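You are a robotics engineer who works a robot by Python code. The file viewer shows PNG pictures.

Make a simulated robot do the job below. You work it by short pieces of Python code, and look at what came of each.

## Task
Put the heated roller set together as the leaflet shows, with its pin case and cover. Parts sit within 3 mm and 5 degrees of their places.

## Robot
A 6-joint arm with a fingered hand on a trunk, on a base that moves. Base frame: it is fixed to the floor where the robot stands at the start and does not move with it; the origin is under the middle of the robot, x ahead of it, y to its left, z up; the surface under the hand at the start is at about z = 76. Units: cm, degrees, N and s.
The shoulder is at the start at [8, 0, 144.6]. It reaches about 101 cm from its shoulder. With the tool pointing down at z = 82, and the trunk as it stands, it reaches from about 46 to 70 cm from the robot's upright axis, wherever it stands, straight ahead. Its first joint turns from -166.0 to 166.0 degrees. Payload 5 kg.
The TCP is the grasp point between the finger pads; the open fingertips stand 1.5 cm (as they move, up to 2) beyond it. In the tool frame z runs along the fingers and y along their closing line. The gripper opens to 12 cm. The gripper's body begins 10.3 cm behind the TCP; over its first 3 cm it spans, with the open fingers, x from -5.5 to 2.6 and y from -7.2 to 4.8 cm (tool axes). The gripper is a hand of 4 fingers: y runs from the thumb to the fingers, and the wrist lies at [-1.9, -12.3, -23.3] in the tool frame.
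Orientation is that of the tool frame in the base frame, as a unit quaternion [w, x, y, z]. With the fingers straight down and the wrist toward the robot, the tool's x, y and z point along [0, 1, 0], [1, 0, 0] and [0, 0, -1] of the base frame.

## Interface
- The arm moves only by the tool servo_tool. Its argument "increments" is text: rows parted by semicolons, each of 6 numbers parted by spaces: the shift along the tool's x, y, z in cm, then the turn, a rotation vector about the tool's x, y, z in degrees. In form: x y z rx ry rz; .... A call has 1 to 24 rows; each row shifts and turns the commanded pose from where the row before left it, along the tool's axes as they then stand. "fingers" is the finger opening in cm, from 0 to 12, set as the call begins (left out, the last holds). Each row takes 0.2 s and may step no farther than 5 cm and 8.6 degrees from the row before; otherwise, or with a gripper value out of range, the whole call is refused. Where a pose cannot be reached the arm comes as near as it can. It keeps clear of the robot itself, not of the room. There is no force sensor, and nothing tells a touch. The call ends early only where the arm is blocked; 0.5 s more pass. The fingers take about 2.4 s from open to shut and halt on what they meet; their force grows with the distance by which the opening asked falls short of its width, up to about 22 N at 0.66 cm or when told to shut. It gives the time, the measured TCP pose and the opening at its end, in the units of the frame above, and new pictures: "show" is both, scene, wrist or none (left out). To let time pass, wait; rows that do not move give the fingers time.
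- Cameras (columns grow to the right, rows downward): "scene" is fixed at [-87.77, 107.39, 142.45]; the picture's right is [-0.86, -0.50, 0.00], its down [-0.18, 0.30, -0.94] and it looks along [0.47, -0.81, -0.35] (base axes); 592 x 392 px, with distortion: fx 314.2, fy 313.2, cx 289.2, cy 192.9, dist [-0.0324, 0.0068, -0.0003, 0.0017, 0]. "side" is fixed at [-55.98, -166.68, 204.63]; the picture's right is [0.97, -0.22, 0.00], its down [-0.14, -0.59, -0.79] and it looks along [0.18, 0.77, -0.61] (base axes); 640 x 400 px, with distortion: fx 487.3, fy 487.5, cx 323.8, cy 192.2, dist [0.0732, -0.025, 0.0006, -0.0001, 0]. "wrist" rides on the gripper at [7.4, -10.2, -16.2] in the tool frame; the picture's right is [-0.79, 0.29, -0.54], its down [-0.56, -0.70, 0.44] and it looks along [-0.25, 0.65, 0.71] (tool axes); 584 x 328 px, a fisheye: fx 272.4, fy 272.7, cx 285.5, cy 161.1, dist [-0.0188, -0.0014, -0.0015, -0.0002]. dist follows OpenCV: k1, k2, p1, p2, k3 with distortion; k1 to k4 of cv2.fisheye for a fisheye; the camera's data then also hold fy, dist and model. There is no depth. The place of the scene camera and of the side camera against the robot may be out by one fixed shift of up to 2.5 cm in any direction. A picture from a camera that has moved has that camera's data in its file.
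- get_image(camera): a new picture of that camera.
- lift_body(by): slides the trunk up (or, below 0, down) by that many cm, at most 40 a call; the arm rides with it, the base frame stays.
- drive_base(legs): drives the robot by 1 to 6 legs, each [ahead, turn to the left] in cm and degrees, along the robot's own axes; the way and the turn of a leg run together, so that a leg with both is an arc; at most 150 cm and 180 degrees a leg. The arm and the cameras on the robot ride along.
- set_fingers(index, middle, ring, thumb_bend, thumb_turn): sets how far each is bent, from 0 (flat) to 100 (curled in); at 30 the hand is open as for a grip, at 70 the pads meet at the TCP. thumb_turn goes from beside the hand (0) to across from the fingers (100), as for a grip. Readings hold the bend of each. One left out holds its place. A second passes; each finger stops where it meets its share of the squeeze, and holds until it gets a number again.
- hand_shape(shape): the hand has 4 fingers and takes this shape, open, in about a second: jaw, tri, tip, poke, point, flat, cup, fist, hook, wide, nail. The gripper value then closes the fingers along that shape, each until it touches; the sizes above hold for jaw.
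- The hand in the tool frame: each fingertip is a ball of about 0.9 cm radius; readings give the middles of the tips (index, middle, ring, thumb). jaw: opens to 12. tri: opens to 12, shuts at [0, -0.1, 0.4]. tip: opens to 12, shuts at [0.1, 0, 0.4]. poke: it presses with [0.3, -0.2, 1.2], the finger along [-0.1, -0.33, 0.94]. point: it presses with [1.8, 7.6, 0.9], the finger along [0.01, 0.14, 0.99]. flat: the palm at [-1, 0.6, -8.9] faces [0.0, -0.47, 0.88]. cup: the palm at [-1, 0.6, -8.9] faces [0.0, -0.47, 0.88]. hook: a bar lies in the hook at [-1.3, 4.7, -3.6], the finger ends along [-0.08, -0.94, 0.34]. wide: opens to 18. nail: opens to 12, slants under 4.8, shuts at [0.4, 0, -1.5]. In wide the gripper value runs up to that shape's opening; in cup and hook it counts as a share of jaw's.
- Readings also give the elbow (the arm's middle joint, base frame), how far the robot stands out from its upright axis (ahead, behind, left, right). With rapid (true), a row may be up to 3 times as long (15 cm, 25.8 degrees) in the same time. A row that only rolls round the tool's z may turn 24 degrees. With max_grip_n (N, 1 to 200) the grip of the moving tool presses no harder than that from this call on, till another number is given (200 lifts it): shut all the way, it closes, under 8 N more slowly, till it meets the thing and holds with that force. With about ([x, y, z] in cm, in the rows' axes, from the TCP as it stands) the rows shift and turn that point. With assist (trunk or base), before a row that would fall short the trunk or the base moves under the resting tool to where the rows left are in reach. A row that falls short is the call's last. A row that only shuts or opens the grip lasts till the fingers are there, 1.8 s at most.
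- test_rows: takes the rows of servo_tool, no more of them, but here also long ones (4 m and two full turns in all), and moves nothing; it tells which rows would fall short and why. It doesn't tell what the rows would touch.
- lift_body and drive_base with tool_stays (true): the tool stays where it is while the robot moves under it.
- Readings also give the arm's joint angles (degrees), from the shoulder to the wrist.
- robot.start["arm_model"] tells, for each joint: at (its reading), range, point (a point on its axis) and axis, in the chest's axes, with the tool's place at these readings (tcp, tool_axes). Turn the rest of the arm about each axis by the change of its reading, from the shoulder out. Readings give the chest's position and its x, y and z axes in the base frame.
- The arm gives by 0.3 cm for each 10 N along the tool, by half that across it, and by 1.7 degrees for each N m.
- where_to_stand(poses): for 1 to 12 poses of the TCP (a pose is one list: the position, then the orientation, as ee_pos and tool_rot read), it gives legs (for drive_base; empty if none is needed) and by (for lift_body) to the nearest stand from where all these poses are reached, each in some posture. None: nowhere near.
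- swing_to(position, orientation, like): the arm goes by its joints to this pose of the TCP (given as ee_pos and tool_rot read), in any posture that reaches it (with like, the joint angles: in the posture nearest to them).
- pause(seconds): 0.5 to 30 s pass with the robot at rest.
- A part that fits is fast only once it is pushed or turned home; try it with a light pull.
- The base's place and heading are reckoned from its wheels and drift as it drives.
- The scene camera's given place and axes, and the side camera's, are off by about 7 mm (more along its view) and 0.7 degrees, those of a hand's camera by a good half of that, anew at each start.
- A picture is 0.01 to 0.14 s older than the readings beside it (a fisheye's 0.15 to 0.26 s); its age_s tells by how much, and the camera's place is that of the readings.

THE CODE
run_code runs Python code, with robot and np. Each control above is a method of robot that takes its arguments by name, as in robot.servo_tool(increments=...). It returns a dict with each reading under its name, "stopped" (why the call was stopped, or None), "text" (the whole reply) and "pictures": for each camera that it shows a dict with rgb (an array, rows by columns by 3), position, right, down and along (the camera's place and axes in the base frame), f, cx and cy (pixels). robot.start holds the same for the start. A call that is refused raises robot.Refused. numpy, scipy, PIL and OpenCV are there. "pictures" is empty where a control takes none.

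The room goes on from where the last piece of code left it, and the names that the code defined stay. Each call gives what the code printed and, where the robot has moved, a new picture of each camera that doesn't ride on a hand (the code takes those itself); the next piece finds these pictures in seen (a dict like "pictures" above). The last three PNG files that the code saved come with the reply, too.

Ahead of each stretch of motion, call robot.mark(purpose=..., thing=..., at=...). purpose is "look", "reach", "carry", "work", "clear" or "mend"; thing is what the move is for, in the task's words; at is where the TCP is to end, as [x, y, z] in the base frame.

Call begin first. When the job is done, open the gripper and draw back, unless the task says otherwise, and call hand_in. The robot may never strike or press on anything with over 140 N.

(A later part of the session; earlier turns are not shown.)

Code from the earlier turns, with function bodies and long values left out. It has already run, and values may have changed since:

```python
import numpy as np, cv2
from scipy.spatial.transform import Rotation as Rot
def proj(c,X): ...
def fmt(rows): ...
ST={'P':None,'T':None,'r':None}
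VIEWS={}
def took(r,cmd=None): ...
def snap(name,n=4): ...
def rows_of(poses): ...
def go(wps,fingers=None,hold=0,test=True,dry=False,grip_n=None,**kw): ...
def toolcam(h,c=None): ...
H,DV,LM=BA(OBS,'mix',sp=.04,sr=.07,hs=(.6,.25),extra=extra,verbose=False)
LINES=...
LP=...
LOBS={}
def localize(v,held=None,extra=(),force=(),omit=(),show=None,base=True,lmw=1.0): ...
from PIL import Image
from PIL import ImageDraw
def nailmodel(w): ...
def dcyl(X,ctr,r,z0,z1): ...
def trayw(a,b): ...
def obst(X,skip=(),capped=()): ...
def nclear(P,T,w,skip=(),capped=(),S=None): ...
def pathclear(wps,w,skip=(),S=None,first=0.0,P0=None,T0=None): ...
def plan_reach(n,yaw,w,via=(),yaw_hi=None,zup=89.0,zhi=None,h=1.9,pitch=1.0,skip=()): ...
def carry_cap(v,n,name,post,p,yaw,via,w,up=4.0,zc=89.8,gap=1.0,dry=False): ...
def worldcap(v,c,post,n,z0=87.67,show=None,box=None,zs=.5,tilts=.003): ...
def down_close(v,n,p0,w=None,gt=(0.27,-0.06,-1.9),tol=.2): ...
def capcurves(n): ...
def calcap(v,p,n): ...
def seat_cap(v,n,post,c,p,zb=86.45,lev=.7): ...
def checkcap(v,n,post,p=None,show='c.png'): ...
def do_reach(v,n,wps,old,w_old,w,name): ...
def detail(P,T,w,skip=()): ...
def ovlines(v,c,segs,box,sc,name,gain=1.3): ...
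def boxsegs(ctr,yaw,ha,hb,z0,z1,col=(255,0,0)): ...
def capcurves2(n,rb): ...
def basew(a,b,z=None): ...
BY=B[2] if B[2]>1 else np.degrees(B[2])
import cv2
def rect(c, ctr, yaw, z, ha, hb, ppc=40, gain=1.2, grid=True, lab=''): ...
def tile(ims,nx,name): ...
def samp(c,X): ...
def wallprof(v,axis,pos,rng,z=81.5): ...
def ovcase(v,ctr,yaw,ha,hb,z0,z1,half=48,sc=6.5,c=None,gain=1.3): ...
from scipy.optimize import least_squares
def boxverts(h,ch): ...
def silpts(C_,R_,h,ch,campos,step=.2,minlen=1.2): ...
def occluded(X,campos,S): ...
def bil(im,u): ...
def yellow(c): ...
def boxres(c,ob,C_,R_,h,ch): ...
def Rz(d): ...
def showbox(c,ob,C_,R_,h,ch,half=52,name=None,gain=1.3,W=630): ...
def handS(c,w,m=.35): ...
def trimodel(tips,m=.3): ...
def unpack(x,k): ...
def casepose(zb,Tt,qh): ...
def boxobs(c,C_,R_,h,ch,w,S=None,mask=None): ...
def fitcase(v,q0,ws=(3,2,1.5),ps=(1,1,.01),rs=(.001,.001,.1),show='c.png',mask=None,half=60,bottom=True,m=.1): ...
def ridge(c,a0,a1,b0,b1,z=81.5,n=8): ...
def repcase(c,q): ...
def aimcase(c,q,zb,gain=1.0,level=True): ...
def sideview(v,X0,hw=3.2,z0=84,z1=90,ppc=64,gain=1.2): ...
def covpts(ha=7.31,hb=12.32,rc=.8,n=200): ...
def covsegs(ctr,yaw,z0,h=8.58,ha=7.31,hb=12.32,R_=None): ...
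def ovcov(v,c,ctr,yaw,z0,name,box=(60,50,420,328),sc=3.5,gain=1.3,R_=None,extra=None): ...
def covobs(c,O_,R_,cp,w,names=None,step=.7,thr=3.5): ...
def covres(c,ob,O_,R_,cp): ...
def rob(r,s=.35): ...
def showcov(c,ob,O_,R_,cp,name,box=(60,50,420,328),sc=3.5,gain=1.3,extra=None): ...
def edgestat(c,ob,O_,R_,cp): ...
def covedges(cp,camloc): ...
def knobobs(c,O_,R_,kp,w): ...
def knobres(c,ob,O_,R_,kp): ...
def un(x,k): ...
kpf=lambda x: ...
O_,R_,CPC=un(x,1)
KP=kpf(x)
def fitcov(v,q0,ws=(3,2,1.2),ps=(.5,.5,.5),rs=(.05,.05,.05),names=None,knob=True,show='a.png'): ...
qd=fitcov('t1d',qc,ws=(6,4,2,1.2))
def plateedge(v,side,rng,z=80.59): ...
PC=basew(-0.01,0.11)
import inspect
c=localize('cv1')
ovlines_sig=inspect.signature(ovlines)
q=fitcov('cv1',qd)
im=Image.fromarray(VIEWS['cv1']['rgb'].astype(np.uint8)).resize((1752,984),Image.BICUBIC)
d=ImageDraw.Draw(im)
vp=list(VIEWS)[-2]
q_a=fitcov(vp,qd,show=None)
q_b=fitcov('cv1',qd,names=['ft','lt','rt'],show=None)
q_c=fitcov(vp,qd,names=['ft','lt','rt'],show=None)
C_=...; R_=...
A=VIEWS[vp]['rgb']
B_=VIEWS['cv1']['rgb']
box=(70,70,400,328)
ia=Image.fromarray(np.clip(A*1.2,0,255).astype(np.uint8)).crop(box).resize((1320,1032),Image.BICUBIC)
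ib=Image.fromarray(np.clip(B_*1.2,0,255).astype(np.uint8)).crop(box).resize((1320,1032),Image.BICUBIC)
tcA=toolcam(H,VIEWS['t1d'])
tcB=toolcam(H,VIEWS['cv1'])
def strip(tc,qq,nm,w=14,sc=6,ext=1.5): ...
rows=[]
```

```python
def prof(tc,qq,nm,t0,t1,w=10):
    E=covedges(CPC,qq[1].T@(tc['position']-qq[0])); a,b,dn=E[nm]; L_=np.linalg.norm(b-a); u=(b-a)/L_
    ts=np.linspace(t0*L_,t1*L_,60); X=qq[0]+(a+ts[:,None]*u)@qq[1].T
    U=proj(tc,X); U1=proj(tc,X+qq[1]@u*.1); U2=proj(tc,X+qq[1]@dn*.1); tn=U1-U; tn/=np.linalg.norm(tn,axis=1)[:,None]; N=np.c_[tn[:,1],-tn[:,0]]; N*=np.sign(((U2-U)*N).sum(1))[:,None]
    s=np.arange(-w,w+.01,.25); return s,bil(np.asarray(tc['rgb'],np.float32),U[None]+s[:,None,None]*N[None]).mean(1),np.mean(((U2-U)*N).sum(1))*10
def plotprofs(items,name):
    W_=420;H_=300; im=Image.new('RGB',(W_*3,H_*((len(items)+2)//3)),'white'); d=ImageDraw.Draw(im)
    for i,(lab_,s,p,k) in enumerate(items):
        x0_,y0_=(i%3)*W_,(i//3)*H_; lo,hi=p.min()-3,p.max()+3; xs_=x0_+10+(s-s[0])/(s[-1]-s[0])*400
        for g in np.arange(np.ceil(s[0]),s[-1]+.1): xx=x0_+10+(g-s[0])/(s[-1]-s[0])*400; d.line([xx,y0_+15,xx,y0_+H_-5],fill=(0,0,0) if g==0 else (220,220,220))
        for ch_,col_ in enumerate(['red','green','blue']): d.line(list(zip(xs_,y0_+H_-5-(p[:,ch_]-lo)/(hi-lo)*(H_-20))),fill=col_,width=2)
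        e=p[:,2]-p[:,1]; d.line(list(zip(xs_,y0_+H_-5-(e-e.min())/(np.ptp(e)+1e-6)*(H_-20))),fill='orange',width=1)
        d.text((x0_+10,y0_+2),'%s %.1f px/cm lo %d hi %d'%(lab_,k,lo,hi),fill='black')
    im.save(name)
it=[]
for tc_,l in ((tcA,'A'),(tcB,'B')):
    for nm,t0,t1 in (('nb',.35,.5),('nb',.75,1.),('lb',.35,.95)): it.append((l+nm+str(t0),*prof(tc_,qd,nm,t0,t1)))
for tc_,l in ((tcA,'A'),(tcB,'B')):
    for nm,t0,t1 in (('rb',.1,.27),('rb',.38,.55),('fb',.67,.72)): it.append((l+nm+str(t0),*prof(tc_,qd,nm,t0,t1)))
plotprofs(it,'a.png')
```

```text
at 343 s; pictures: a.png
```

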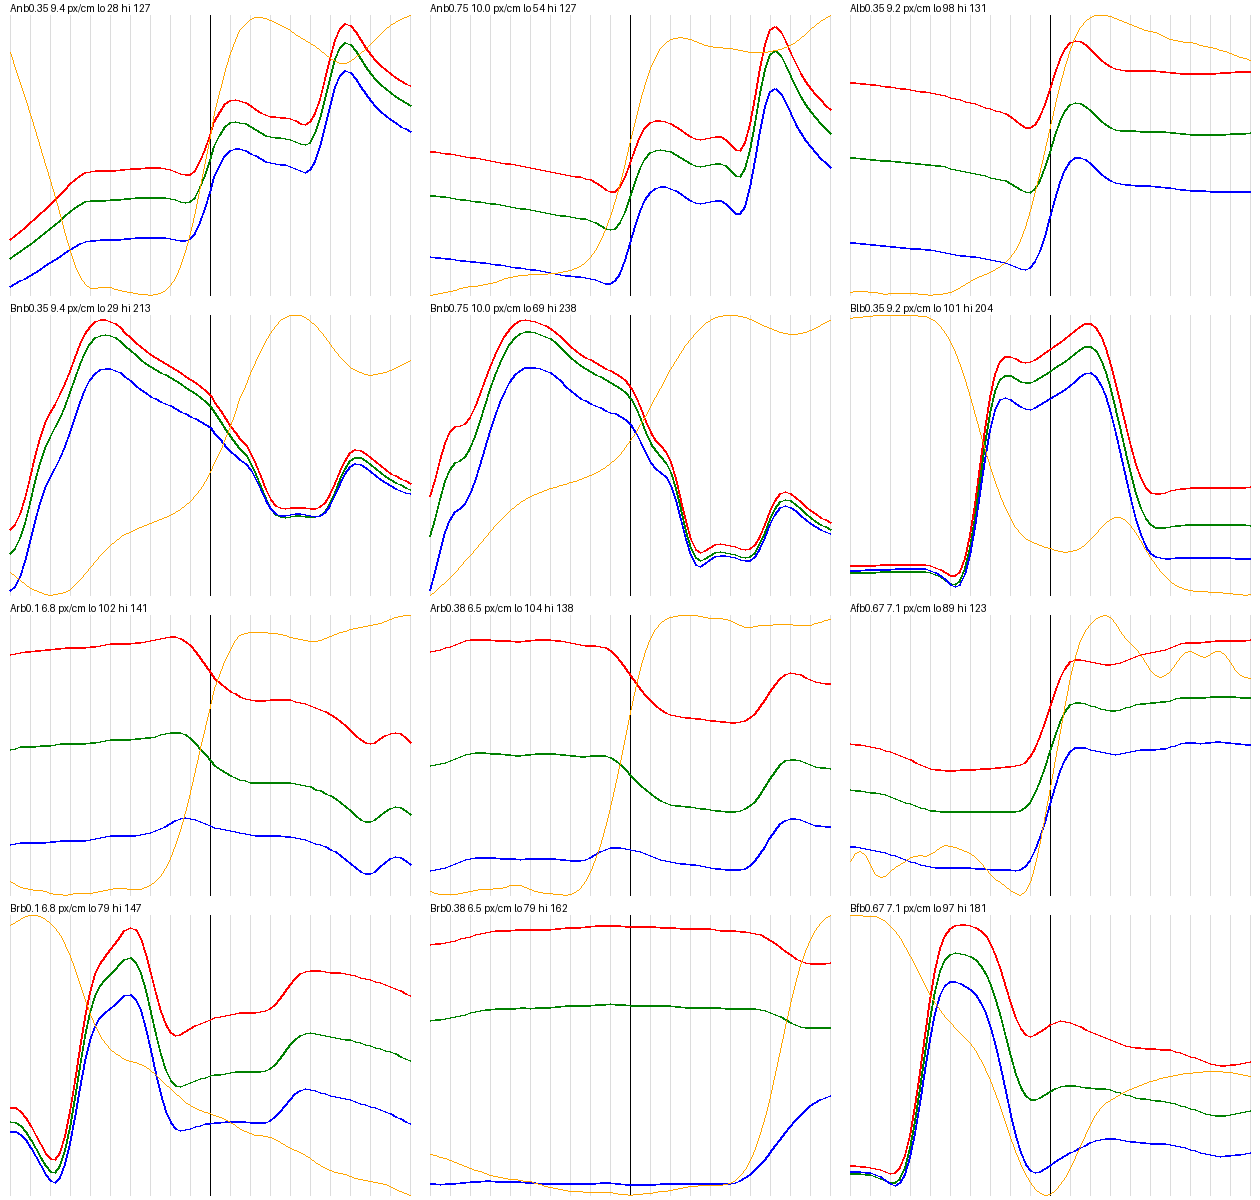

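```python
def manobs(tc,qq,nm,t0,t1,off,n=12):
    E=covedges(CPC,qq[1].T@(tc['position']-qq[0])); a,b,dn=E[nm]; L_=np.linalg.norm(b-a); u=(b-a)/L_
    ts=np.linspace(t0,t1,n); X=qq[0]+(a+ts[:,None]*L_*u)@qq[1].T
    U=proj(tc,X); U1=proj(tc,X+qq[1]@u*.1); U2=proj(tc,X+qq[1]@dn*.1); tn=U1-U; tn/=np.linalg.norm(tn,axis=1)[:,None]; N=np.c_[tn[:,1],-tn[:,0]]; N*=np.sign(((U2-U)*N).sum(1))[:,None]
    return [(nm,t,U[i]+off*N[i],N[i]) for i,t in enumerate(ts)]
def fitcov2(tc,q0,man,names=('ft','lt','rt'),ws=(3,2,1.2),ps=(.5,.5,.5),rs=(.05,.05,.05),bias=None):
    K0=q0[0]+q0[1]@[0,0,9.8]; x=np.zeros(6)
    def un(x):
        R_=Rot.from_rotvec(x[3:]).as_matrix()@q0[1]; return K0+x[:3]-R_@[0,0,9.8],R_
    for w in ws:
        ob=covobs(tc,*un(x),CPC,w,names=names,step=.4)
        ob=[(n_,t,U-(.56*N if n_=='rt' else 0),N) for n_,t,U,N in ob]+man; kb=knobobs(tc,*un(x),KP,w)
        f=lambda x:np.r_[rob(covres(tc,ob,*un(x),CPC),max(.35,w/4)),.6*rob(knobres(tc,kb,*un(x),KP),max(.35,w/4)),x[:3]/ps*.3,x[3:]/rs*.3]
        x=least_squares(f,x).x
    O_,R_=un(x); print('rim',O_.round(2),'knob',(O_+R_@[0,0,9.8]).round(2),edgestat(tc,ob,O_,R_,CPC),len(kb)); return O_,R_
def repcov(c,q_):
    C_=c['Pt']+c['Tt']@q_[0]; R_=c['Tt']@q_[1]
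    cor=np.array([Rz(BY).T@(C_+R_@[sa*7.18,sb*12.17,0]-np.r_[PC[:2],80.2]) for sa,sb in((-1,1),(1,1),(1,-1),(-1,-1))])
    print('  rel PC',(Rz(BY).T@(C_-np.r_[PC[:2],80.2])).round(2),'rot',np.degrees(Rot.from_matrix(Rz(BY).T@R_).as_rotvec()).round(2),'corners nl fl fr nr',cor.round(2).tolist())
m1=manobs(tcB,qd,'nb',.35,1,.75,24)
q1_=fitcov2(tcB,qd,m1); repcov(c,q1_)
q2_=fitcov2(tcB,qd,m1+manobs(tcB,qd,'fb',.67,.72,.8,4)); repcov(c,q2_)
for o_ in (0,.7,1.5):
    q3_=fitcov2(tcB,qd,m1+manobs(tcB,qd,'fb',.67,.72,.8,4)+manobs(tcB,qd,'lb',.35,.95,o_,12)); repcov(c,q3_)
```

```text
rim [ 0.19  0.05 10.12] knob [0.17 0.4  0.33] {'ft': (18, -0.08, 0.15), 'lt': (17, 0.05, 0.23), 'rt': (8, 0.05, 0.15), 'nb': (24, -0.01, 0.02)} 14
  rel PC [0.06 0.09 1.68] rot [0.74 1.68 0.08] corners nl fl fr nr [[-7.14, 12.25, 2.05], [7.22, 12.28, 1.63], [7.25, -12.06, 1.31], [-7.1, -12.09, 1.74]]
rim [ 0.19  0.06 10.1 ] knob [0.2  0.27 0.3 ] {'ft': (17, -0.01, 0.12), 'lt': (17, 0.02, 0.24), 'rt': (8, 0.14, 0.35), 'nb': (24, -0.02, 0.04), 'fb': (4, 0.07, 0.01)} 6
  rel PC [0.07 0.09 1.71] rot [0.57 0.82 0.09] corners nl fl fr nr [[-7.13, 12.25, 1.93], [7.23, 12.27, 1.73], [7.27, -12.06, 1.48], [-7.09, -12.09, 1.69]]
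rim [ 0.05  0.07 10.15] knob [0.03 0.25 0.35] {'ft': (19, 0.05, 0.11), 'lt': (22, 0.27, 0.67), 'rt': (8, -0.23, 0.37), 'nb': (24, 0.02, 0.02), 'fb': (4, 0.03, 0.02), 'lb': (12, 0.09, 0.0)} 5
  rel PC [ 0.07 -0.04  1.65] rot [0.77 0.68 0.01] corners nl fl fr nr [[-7.11, 12.13, 1.9], [7.25, 12.13, 1.73], [7.25, -12.21, 1.4], [-7.1, -12.21, 1.57]]
rim [ 0.12  0.06 10.14] knob [0.09 0.27 0.34] {'ft': (16, 0.01, 0.1), 'lt': (18, 1.12, 0.23), 'rt': (7, -0.0, 0.3), 'nb': (24, 0.0, 0.0), 'fb': (4, -0.01, 0.01), 'lb': (12, 0.02, 0.02)} 5
  rel PC [0.07 0.02 1.67] rot [0.77 0.81 0.05] corners nl fl fr nr [[-7.12, 12.19, 1.93], [7.24, 12.2, 1.73], [7.26, -12.14, 1.4], [-7.1, -12.15, 1.6]]
rim [ 0.21  0.06 10.09] knob [0.24 0.28 0.29] {'ft': (16, 0.05, 0.11), 'lt': (22, 0.01, 0.17), 'rt': (7, 0.01, 0.26), 'nb': (24, 0.0, 0.01), 'fb': (4, 0.03, 0.0), 'lb': (12, 0.04, 0.05)} 7
  rel PC [0.07 0.12 1.72] rot [0.45 0.89 0.03] corners nl fl fr nr [[-7.12, 12.28, 1.92], [7.24, 12.29, 1.7], [7.25, -12.05, 1.51], [-7.11, -12.06, 1.73]]
at 343 s; pictures: none, as the robot has not moved
```

```python
def aimcov(c,q,zb,level=True,off=(0,0)):
    Bm=c['Pt']+c['Tt']@q[0]; R_=c['Tt']@q[1]
    dR=Rz(BY)@R_.T if level else np.eye(3); tgt=np.r_[PC[:2],zb]+Rz(BY)@np.r_[off,0]
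    Pn=tgt+dR@(c['Pt']-Bm); return ST['P']+(Pn-c['Pt']),dR@ST['T']
qe=q2_
Pn,Tn=aimcov(c,qe,80.9); print(Pn,ST['P'])
r=go([(Pn,Tn)],vmax=.35,hold=3)
snap('cv2'); c=localize('cv2')
tcC=toolcam(H,VIEWS['cv2']); tcC['rgb']=VIEWS['cv2']['rgb']
repcov(c,qe)
it=[]
for nm,t0,t1 in (('nb',.35,.5),('nb',.75,1.),('lb',.35,.95),('rb',.1,.27),('fb',.67,.72),('lt',.1,.9),('ft',.8,1),('rt',.15,.4)): it.append((nm+str(t0),*prof(tcC,qe,nm,t0,t1)))
plotprofs(it,'a.png')
Image.fromarray(np.clip(VIEWS['cv2']['rgb']*1.1,0,255).astype(np.uint8)).crop(box).resize((1320,1032),Image.BICUBIC).save('b.png')
```

```text
[ 51.3235106  -19.08838687  91.08530034] [ 51.52819634 -19.02376028  92.09299158]
t=344.2 pos [ 51.02 -19.2   90.91] err [-0.3  -0.11 -0.18] [0.09 0.7  0.1 ] grip 1.56 stopped None
loc cv2 [ 0.01 -0.03  0.03  0.1   0.02  0.  ] lm 0 rms 0.0 {'pl': (24, -0.06), 'pn': (30, 0.03), 'pf': (5, -0.06), 'wl': (29, 0.02), 'wf': (5, -0.12)} true-cmd [-0.24 -0.04 -0.2 ]
  rel PC [-0.12  0.04  0.59] rot [0.13 0.21 0.11] corners nl fl fr nr [[-7.33, 12.19, 0.65], [7.03, 12.22, 0.59], [7.08, -12.12, 0.54], [-7.28, -12.15, 0.59]]
at 344 s; pictures: scene, side, a.png, b.png
```

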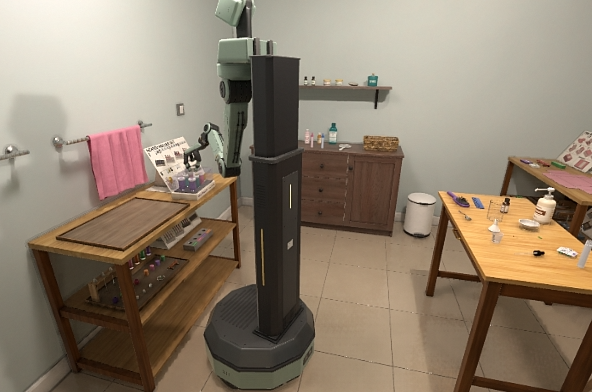

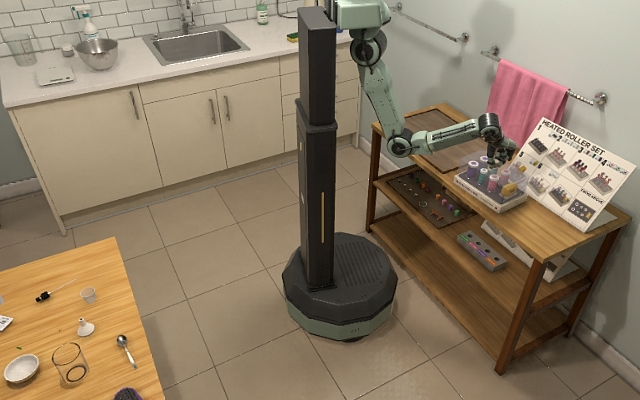

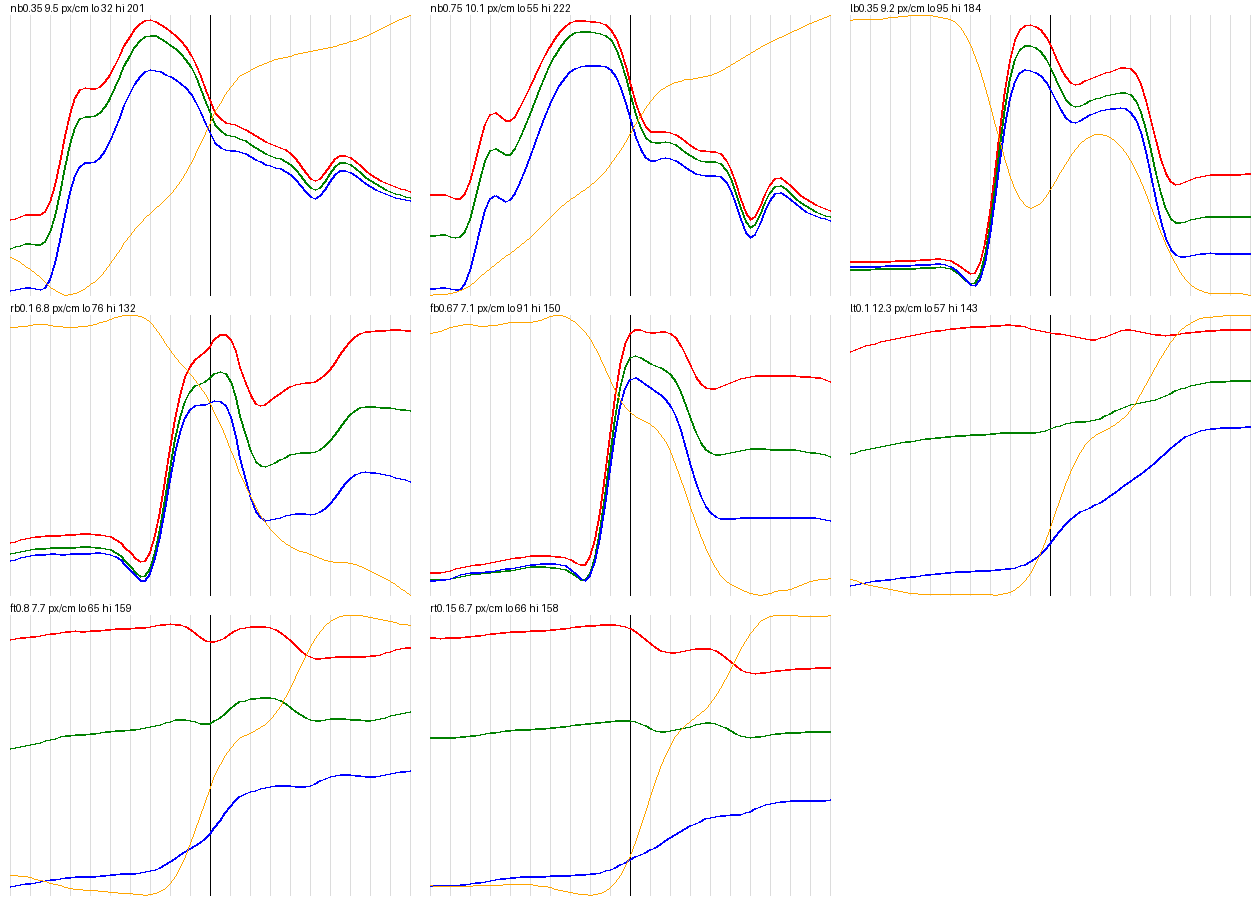

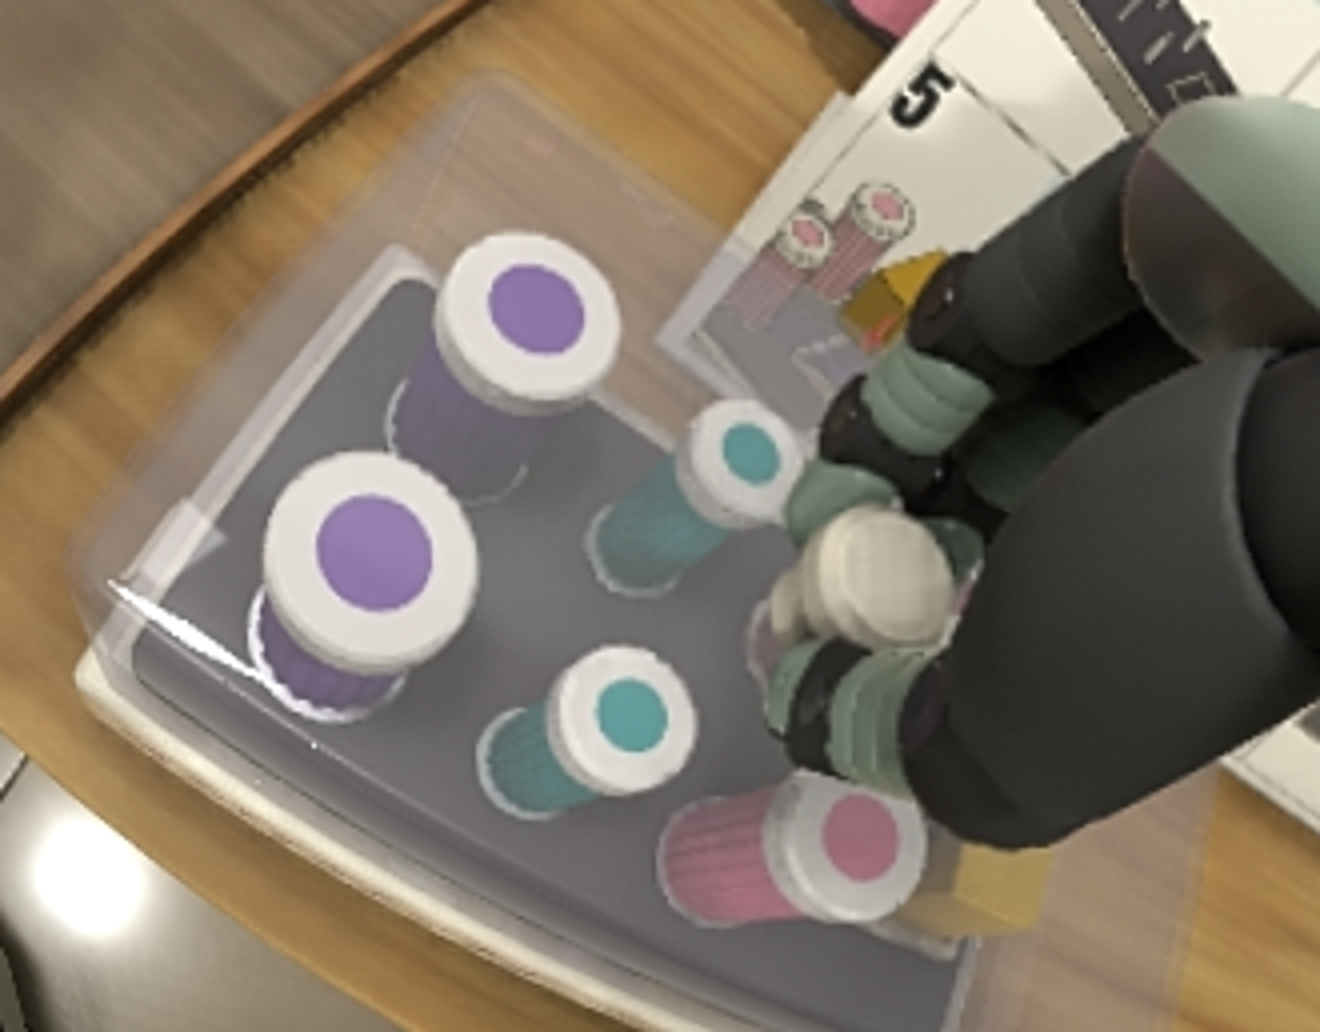

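```python
dl=Rz(BY)@np.array([.16,-.05,0])
P0_=ST['P'].copy(); T0_=ST['T'].copy()
poses=[(P0_+dl*.7,T0_),(P0_+dl+[0,0,-.04],T0_),(P0_+dl+[0,0,-.14],T0_),(P0_+dl+[0,0,-.32],T0_),(P0_+dl+[0,0,-.52],T0_),(P0_+dl+[0,0,-.68],T0_),(P0_+dl+[0,0,-.76],T0_)]
poses+=[poses[-1]]*2
r=robot.servo_tool(increments=fmt(rows_of(poses))); took(r,poses[-1])
snap('cv3'); c=localize('cv3')
tcD=toolcam(H,VIEWS['cv3']); tcD['rgb']=VIEWS['cv3']['rgb']
repcov(c,qe)
it=[]
for nm,t0,t1 in (('nb',.35,.5),('nb',.75,1.),('lb',.35,.95),('rb',.1,.27),('fb',.67,.72),('lt',.1,.9),('ft',.8,1),('rt',.15,.4)): it.append((nm+str(t0),*prof(tcD,qe,nm,t0,t1)))
plotprofs(it,'a.png')
Image.fromarray(np.clip(VIEWS['cv3']['rgb']*1.1,0,255).astype(np.uint8)).crop(box).resize((1320,1032),Image.BICUBIC).save('b.png')
```

```text
t=346.1 pos [ 51.25 -19.03  90.49] err [-0.24  0.05  0.16] [-0.04  0.51  0.1 ] grip 1.56 stopped None
loc cv3 [ 0.01  0.07 -0.04 -0.04 -0.05 -0.05] lm 0 rms 0.0 {'pl': (24, 0.04), 'pn': (31, 0.01), 'pf': (6, -0.08), 'wl': (29, 0.02), 'wf': (8, 0.04)} true-cmd [-0.17  0.02  0.12]
  rel PC [0.13 0.01 0.15] rot [0.04 0.14 0.12] corners nl fl fr nr [[-7.08, 12.16, 0.18], [7.28, 12.19, 0.14], [7.33, -12.15, 0.13], [-7.03, -12.18, 0.16]]
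at 346 s; pictures: scene, side, a.png, b.png
```

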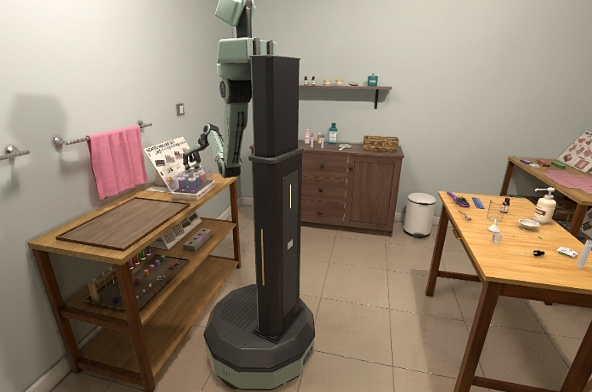

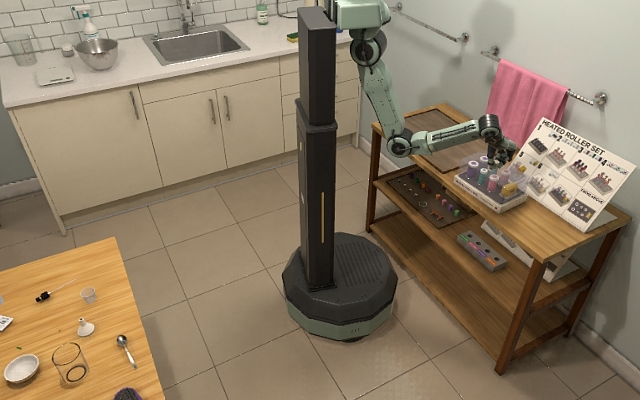

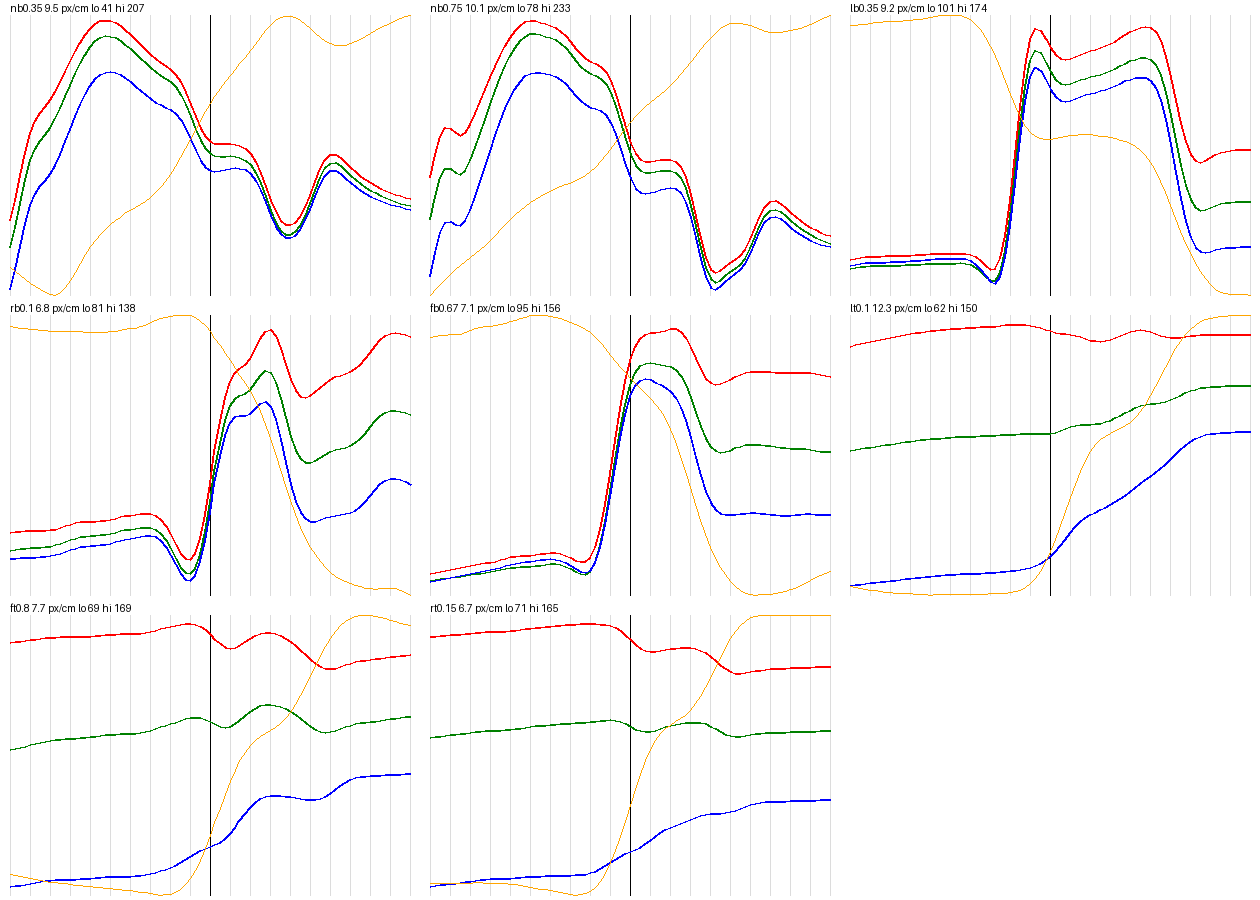

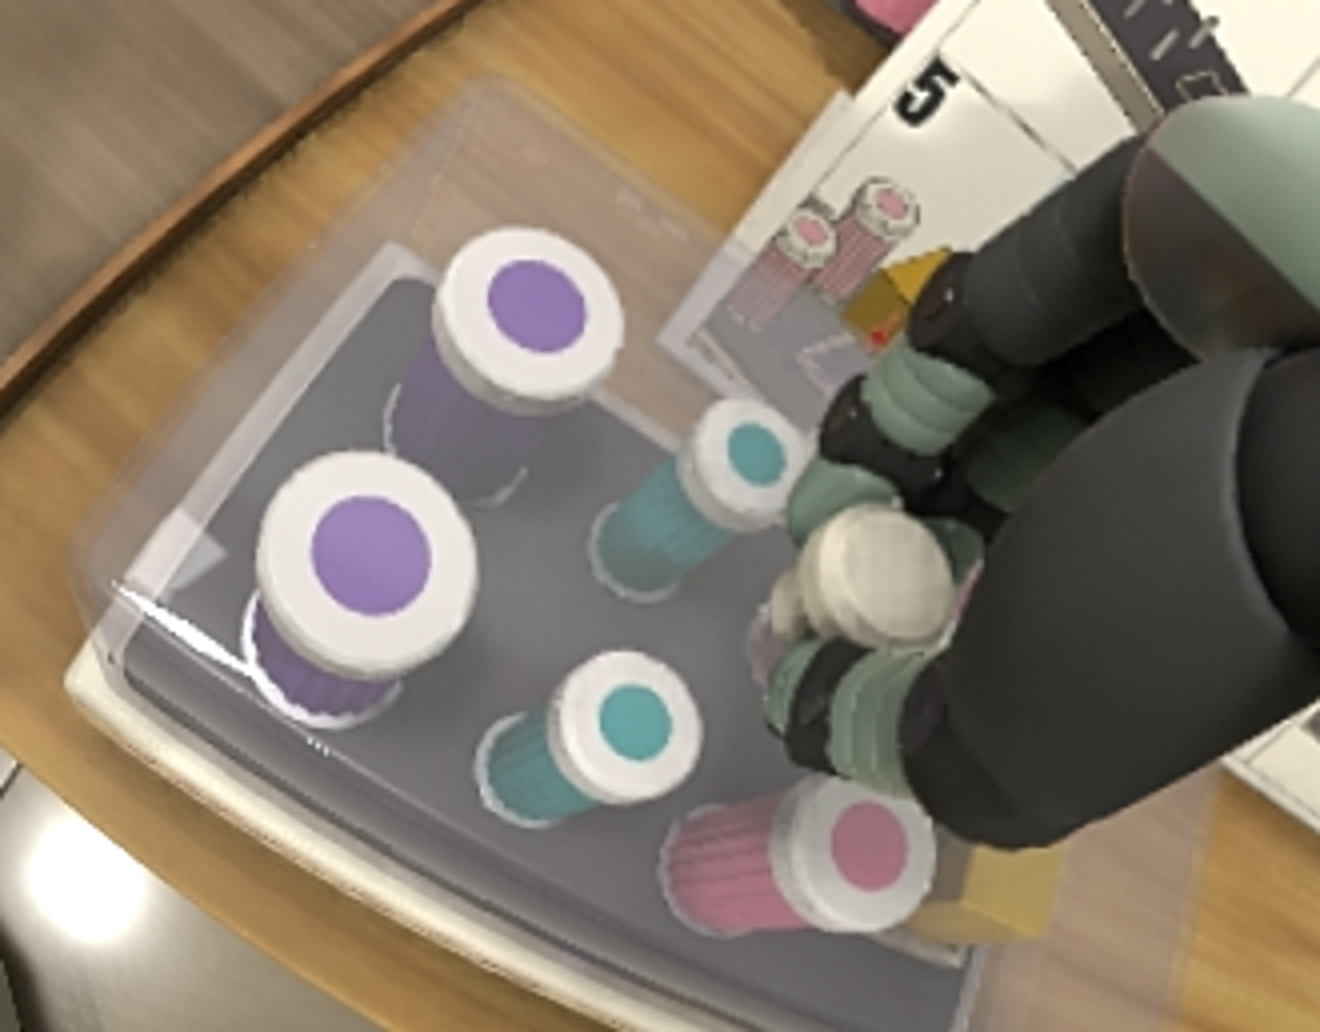

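```python
m=manobs(tcD,qe,'nb',.35,.5,-.9,8)+manobs(tcD,qe,'nb',.75,1,-.5,12)+manobs(tcD,qe,'lb',.35,.95,-.1,10)
qs=fitcov2(tcD,qe,m); repcov(c,qs)
qs2=fitcov2(tcD,qe,m[:20]); repcov(c,qs2)
for side,rng in (('l',(-4,5)),('n',(-2,9)),('r',(-6,-4.5)),('f',(4.3,6))):
    for v_ in ('cv1','cv3'):
        try: print(side,plateedge(v_,side,rng))
        except Exception as e: print(e)
def zoom(v,b_,sc=10,g=1.15): return Image.fromarray(np.clip(VIEWS[v]['rgb']*g,0,255).astype(np.uint8)).crop(b_).resize(((b_[2]-b_[0])*sc,(b_[3]-b_[1])*sc),Image.LANCZOS)
im=Image.new('RGB',(1500,1000))
for i,v_ in enumerate(('cv2','cv3')):
    for j,b_ in enumerate(((78,210,128,260),(145,118,195,168),(280,278,330,328))): im.paste(zoom(v_,b_),(j*500,i*500))
im.save('a.png')
```

```text
rim [ 0.19 -0.03 10.27] knob [0.17 0.48 0.48] {'ft': (23, -0.07, 0.16), 'lt': (18, -0.13, 0.29), 'rt': (8, 0.4, 0.3), 'nb': (20, -0.1, 0.06), 'lb': (10, -0.22, 0.11)} 7
  rel PC [ 0.04  0.01 -0.02] rot [0.22 1.92 0.05] corners nl fl fr nr [[-7.14, 12.17, 0.26], [7.21, 12.18, -0.22], [7.23, -12.16, -0.31], [-7.12, -12.17, 0.17]]
rim [ 0.14 -0.03 10.25] knob [0.18 0.45 0.46] {'ft': (23, -0.06, 0.12), 'lt': (19, -0.01, 0.28), 'rt': (5, 0.02, 0.19), 'nb': (20, -0.0, 0.09)} 5
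  rel PC [ 0.04 -0.04 -0.01] rot [-0.1   1.71 -0.06] corners nl fl fr nr [[-7.12, 12.14, 0.19], [7.23, 12.12, -0.24], [7.2, -12.22, -0.2], [-7.15, -12.2, 0.23]]
l ('cv1', 12.08, [-10.2, 7.4, 27.8])
l ('cv3', 12.05, [-10.4, 7.5, 26.0])
n ('cv1', 7.07, [-10.2, 7.4, 27.8])
n ('cv3', 7.05, [-10.4, 7.5, 26.0])
r ('cv1', 11.9, [-10.2, 7.4, 27.8])
r ('cv3', 11.88, [-10.4, 7.5, 26.0])
f ('cv1', 7.01, [-10.2, 7.4, 27.8])
f ('cv3', 6.99, [-10.4, 7.5, 26.0])
at 346 s; pictures: a.png
```

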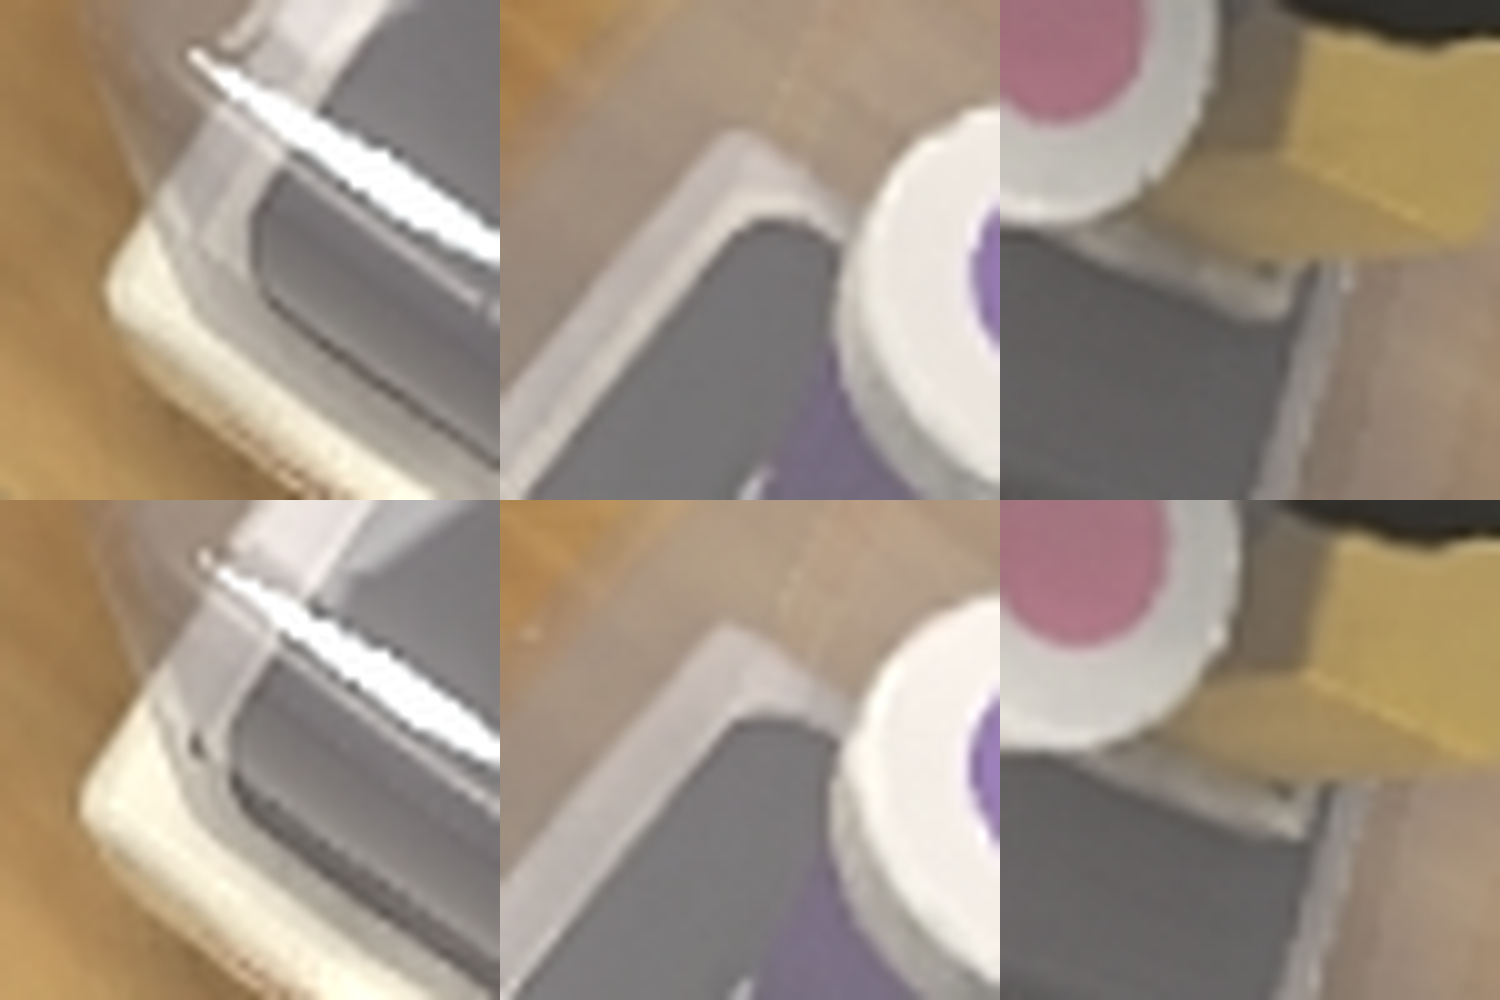

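```python
robot.mark(purpose='clear',thing='cover',at=[45,-19,104])
P0_=ST['P'].copy(); T0_=ST['T'].copy()
poses=[(P0_+[0,0,.12],T0_),(P0_+[0,0,.22],T0_),(P0_+[0,0,.3],T0_)]; poses+=[poses[-1]]*3
r=robot.servo_tool(increments=fmt(rows_of(poses)),fingers=5.5); took(r,poses[-1])
snap('cv4'); c=localize('cv4')
tcE=toolcam(H,VIEWS['cv4']); tcE['rgb']=VIEWS['cv4']['rgb']
def qideal(c,z=80.28): return (c['Tt'].T@(np.r_[PC[:2],z]-c['Pt']),c['Tt'].T@Rz(BY))
qi=qideal(c)
it=[]
for nm,t0,t1 in (('nb',.35,.5),('nb',.75,1.),('lb',.35,.95),('rb',.1,.27),('fb',.67,.72),('lt',.1,.9),('ft',.8,1),('rt',.15,.4)): it.append((nm+str(t0),*prof(tcE,qi,nm,t0,t1)))
plotprofs(it,'a.png')
Image.fromarray(np.clip(VIEWS['cv4']['rgb']*1.1,0,255).astype(np.uint8)).crop(box).resize((1320,1032),Image.BICUBIC).save('b.png')
```

```text
t=347.8 pos [ 51.26 -18.99  90.54] err [-0.23  0.09 -0.09] [0.17 0.22 0.1 ] grip 5.47 stopped None
loc cv4 [ 0.02 -0.07 -0.04  0.08  0.03  0.02] lm 0 rms 0.0 {'pl': (24, 0.04), 'pn': (31, 0.01), 'pf': (6, -0.03), 'wl': (29, -0.03), 'wf': (6, 0.16)} true-cmd [-0.16  0.08 -0.1 ]
at 348 s; pictures: scene, side, a.png, b.png
```

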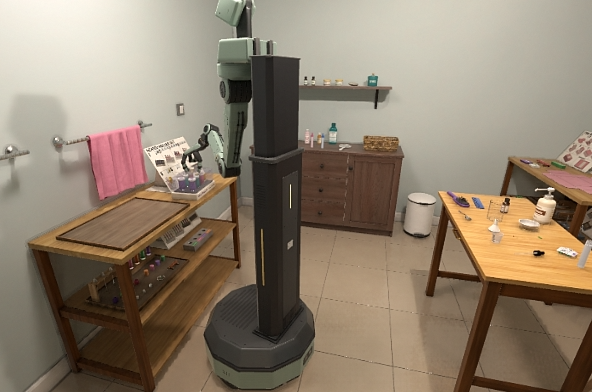

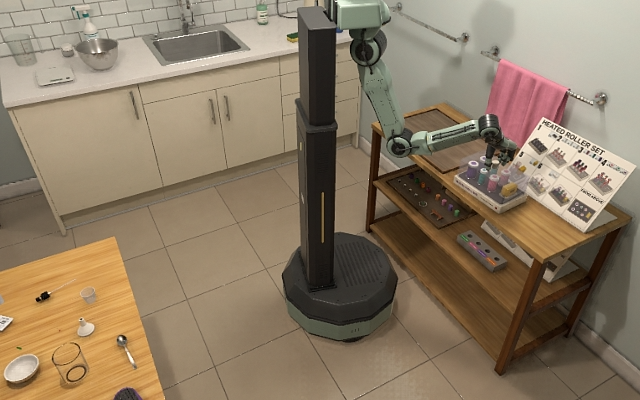

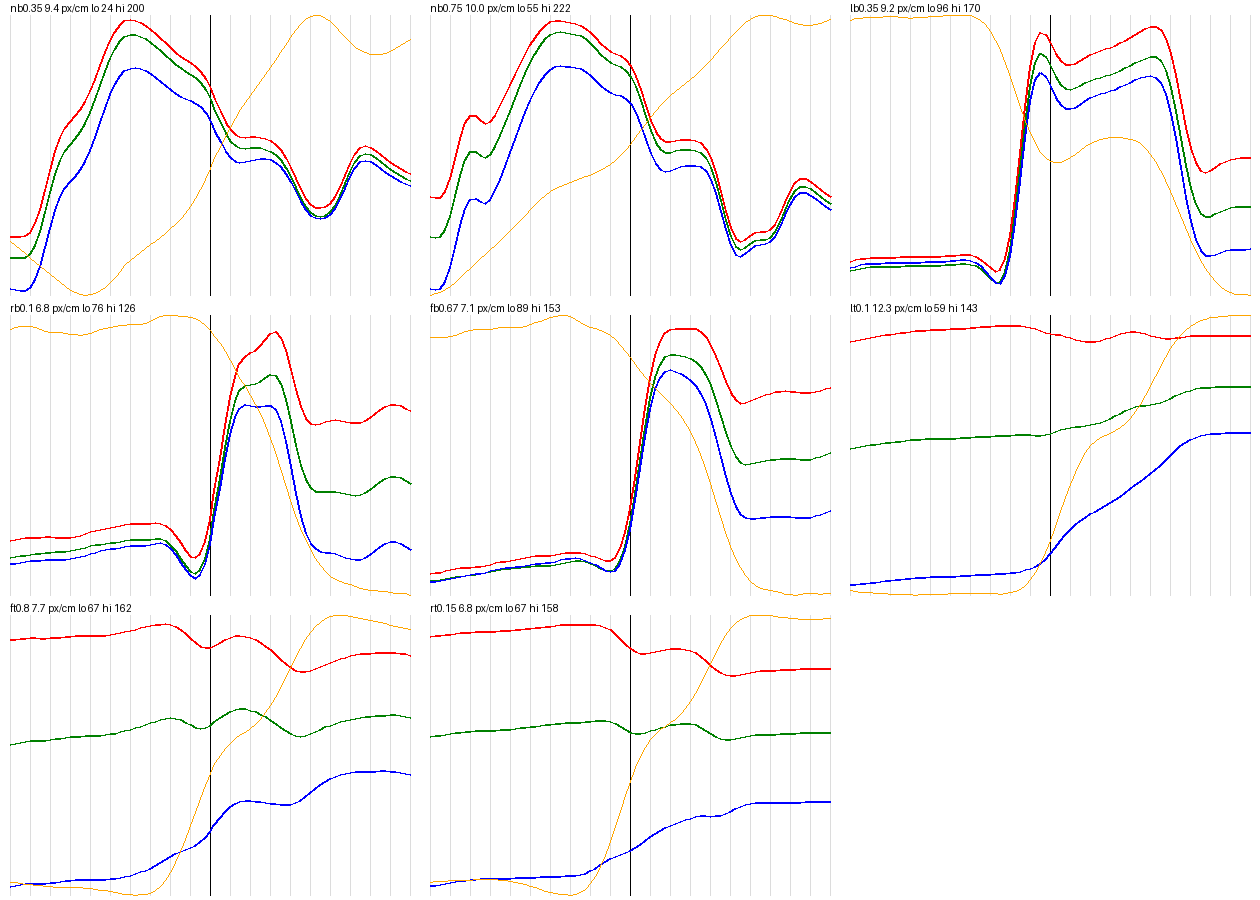

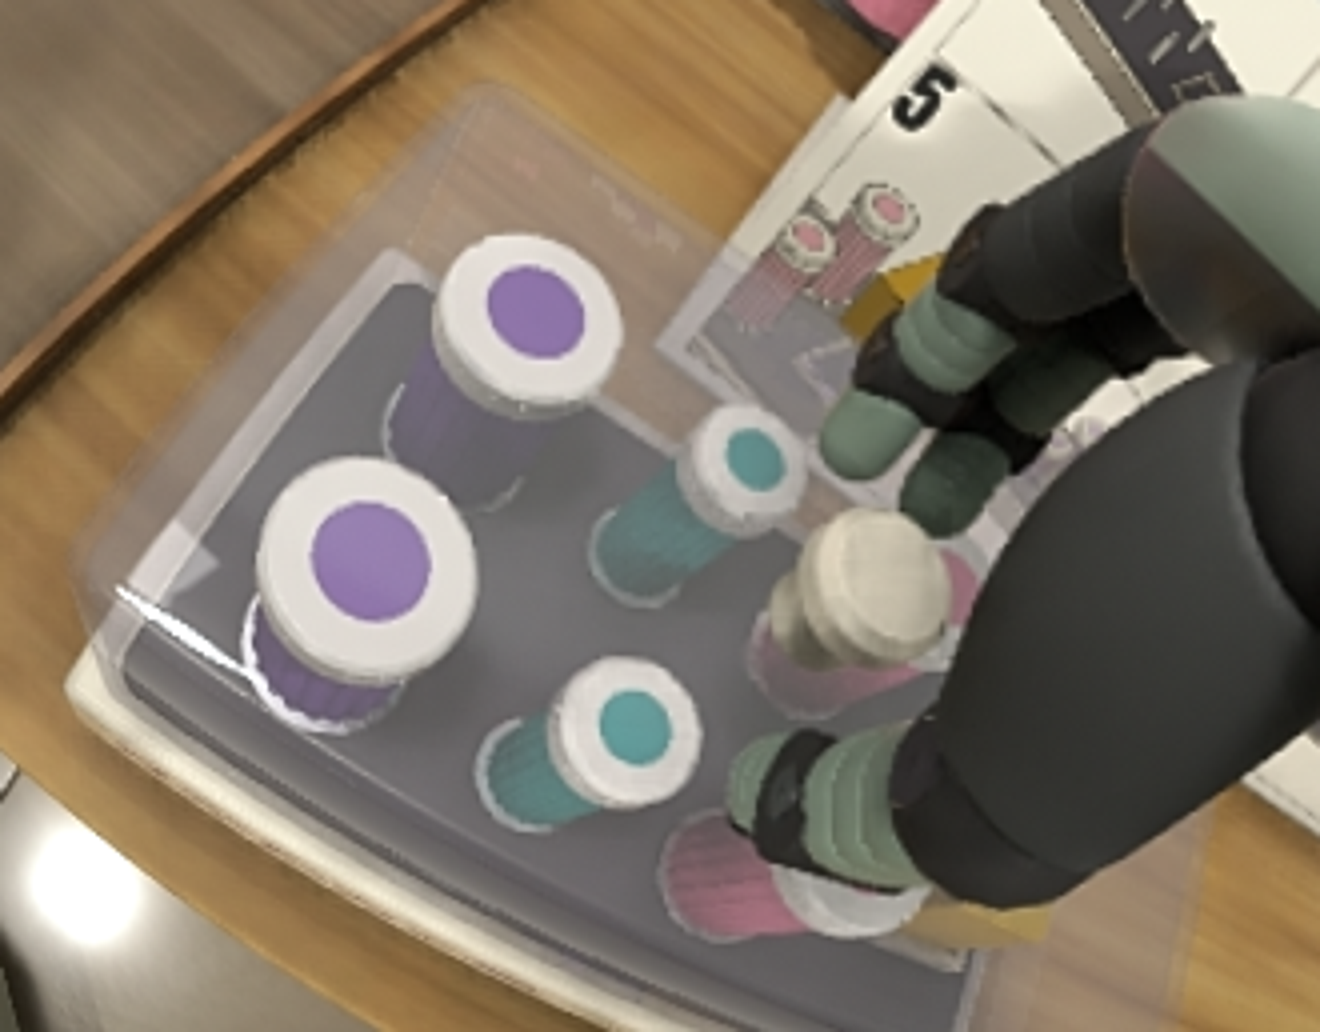

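```python
P0_=ST['P'].copy(); T0_=ST['T'].copy()
w2=[(P0_+[0,0,7],T0_),(np.array([45,-19,104.]),T0_)]
go(w2,blend=2.5,vmax=3.0,hold=2,slow_start=(.8,1.5),dry=True)
r=go(w2,fingers=8,blend=2.5,vmax=3.0,hold=2,slow_start=(.8,1.5))
snap('fin'); c=localize('fin')
tcF=toolcam(H,VIEWS['fin']); tcF['rgb']=VIEWS['fin']['rgb']
qi=qideal(c)
it=[]
for nm,t0,t1 in (('nb',.1,.4),('nb',.6,.95),('lb',.2,.8),('lt',.1,.9),('ft',.75,1),('rt',.1,.3)): it.append((nm+str(t0),*prof(tcF,qi,nm,t0,t1)))
plotprofs(it,'a.png')
Image.fromarray(np.clip(VIEWS['fin']['rgb']*1.1,0,255).astype(np.uint8)).resize((1752,984),Image.BICUBIC).save('b.png')
```

```text
9 rows ok
t=349.5 pos [ 45.12 -19.01 103.61] err [ 0.12 -0.01 -0.39] [ 0.   -0.22 -0.06] grip 7.78 stopped None
loc fin [ 0.01 -0.06 -0.05  0.22 -0.02 -0.33] lm 0 rms 0.0 {'pl': (24, 0.26), 'pn': (44, -0.01), 'pf': (8, -0.05), 'wl': (29, -0.25), 'wr': (4, 0.11), 'wf': (13, 0.13)} true-cmd [ 0.36 -0.05 -0.71]
at 350 s; pictures: scene, side, a.png, b.png
```

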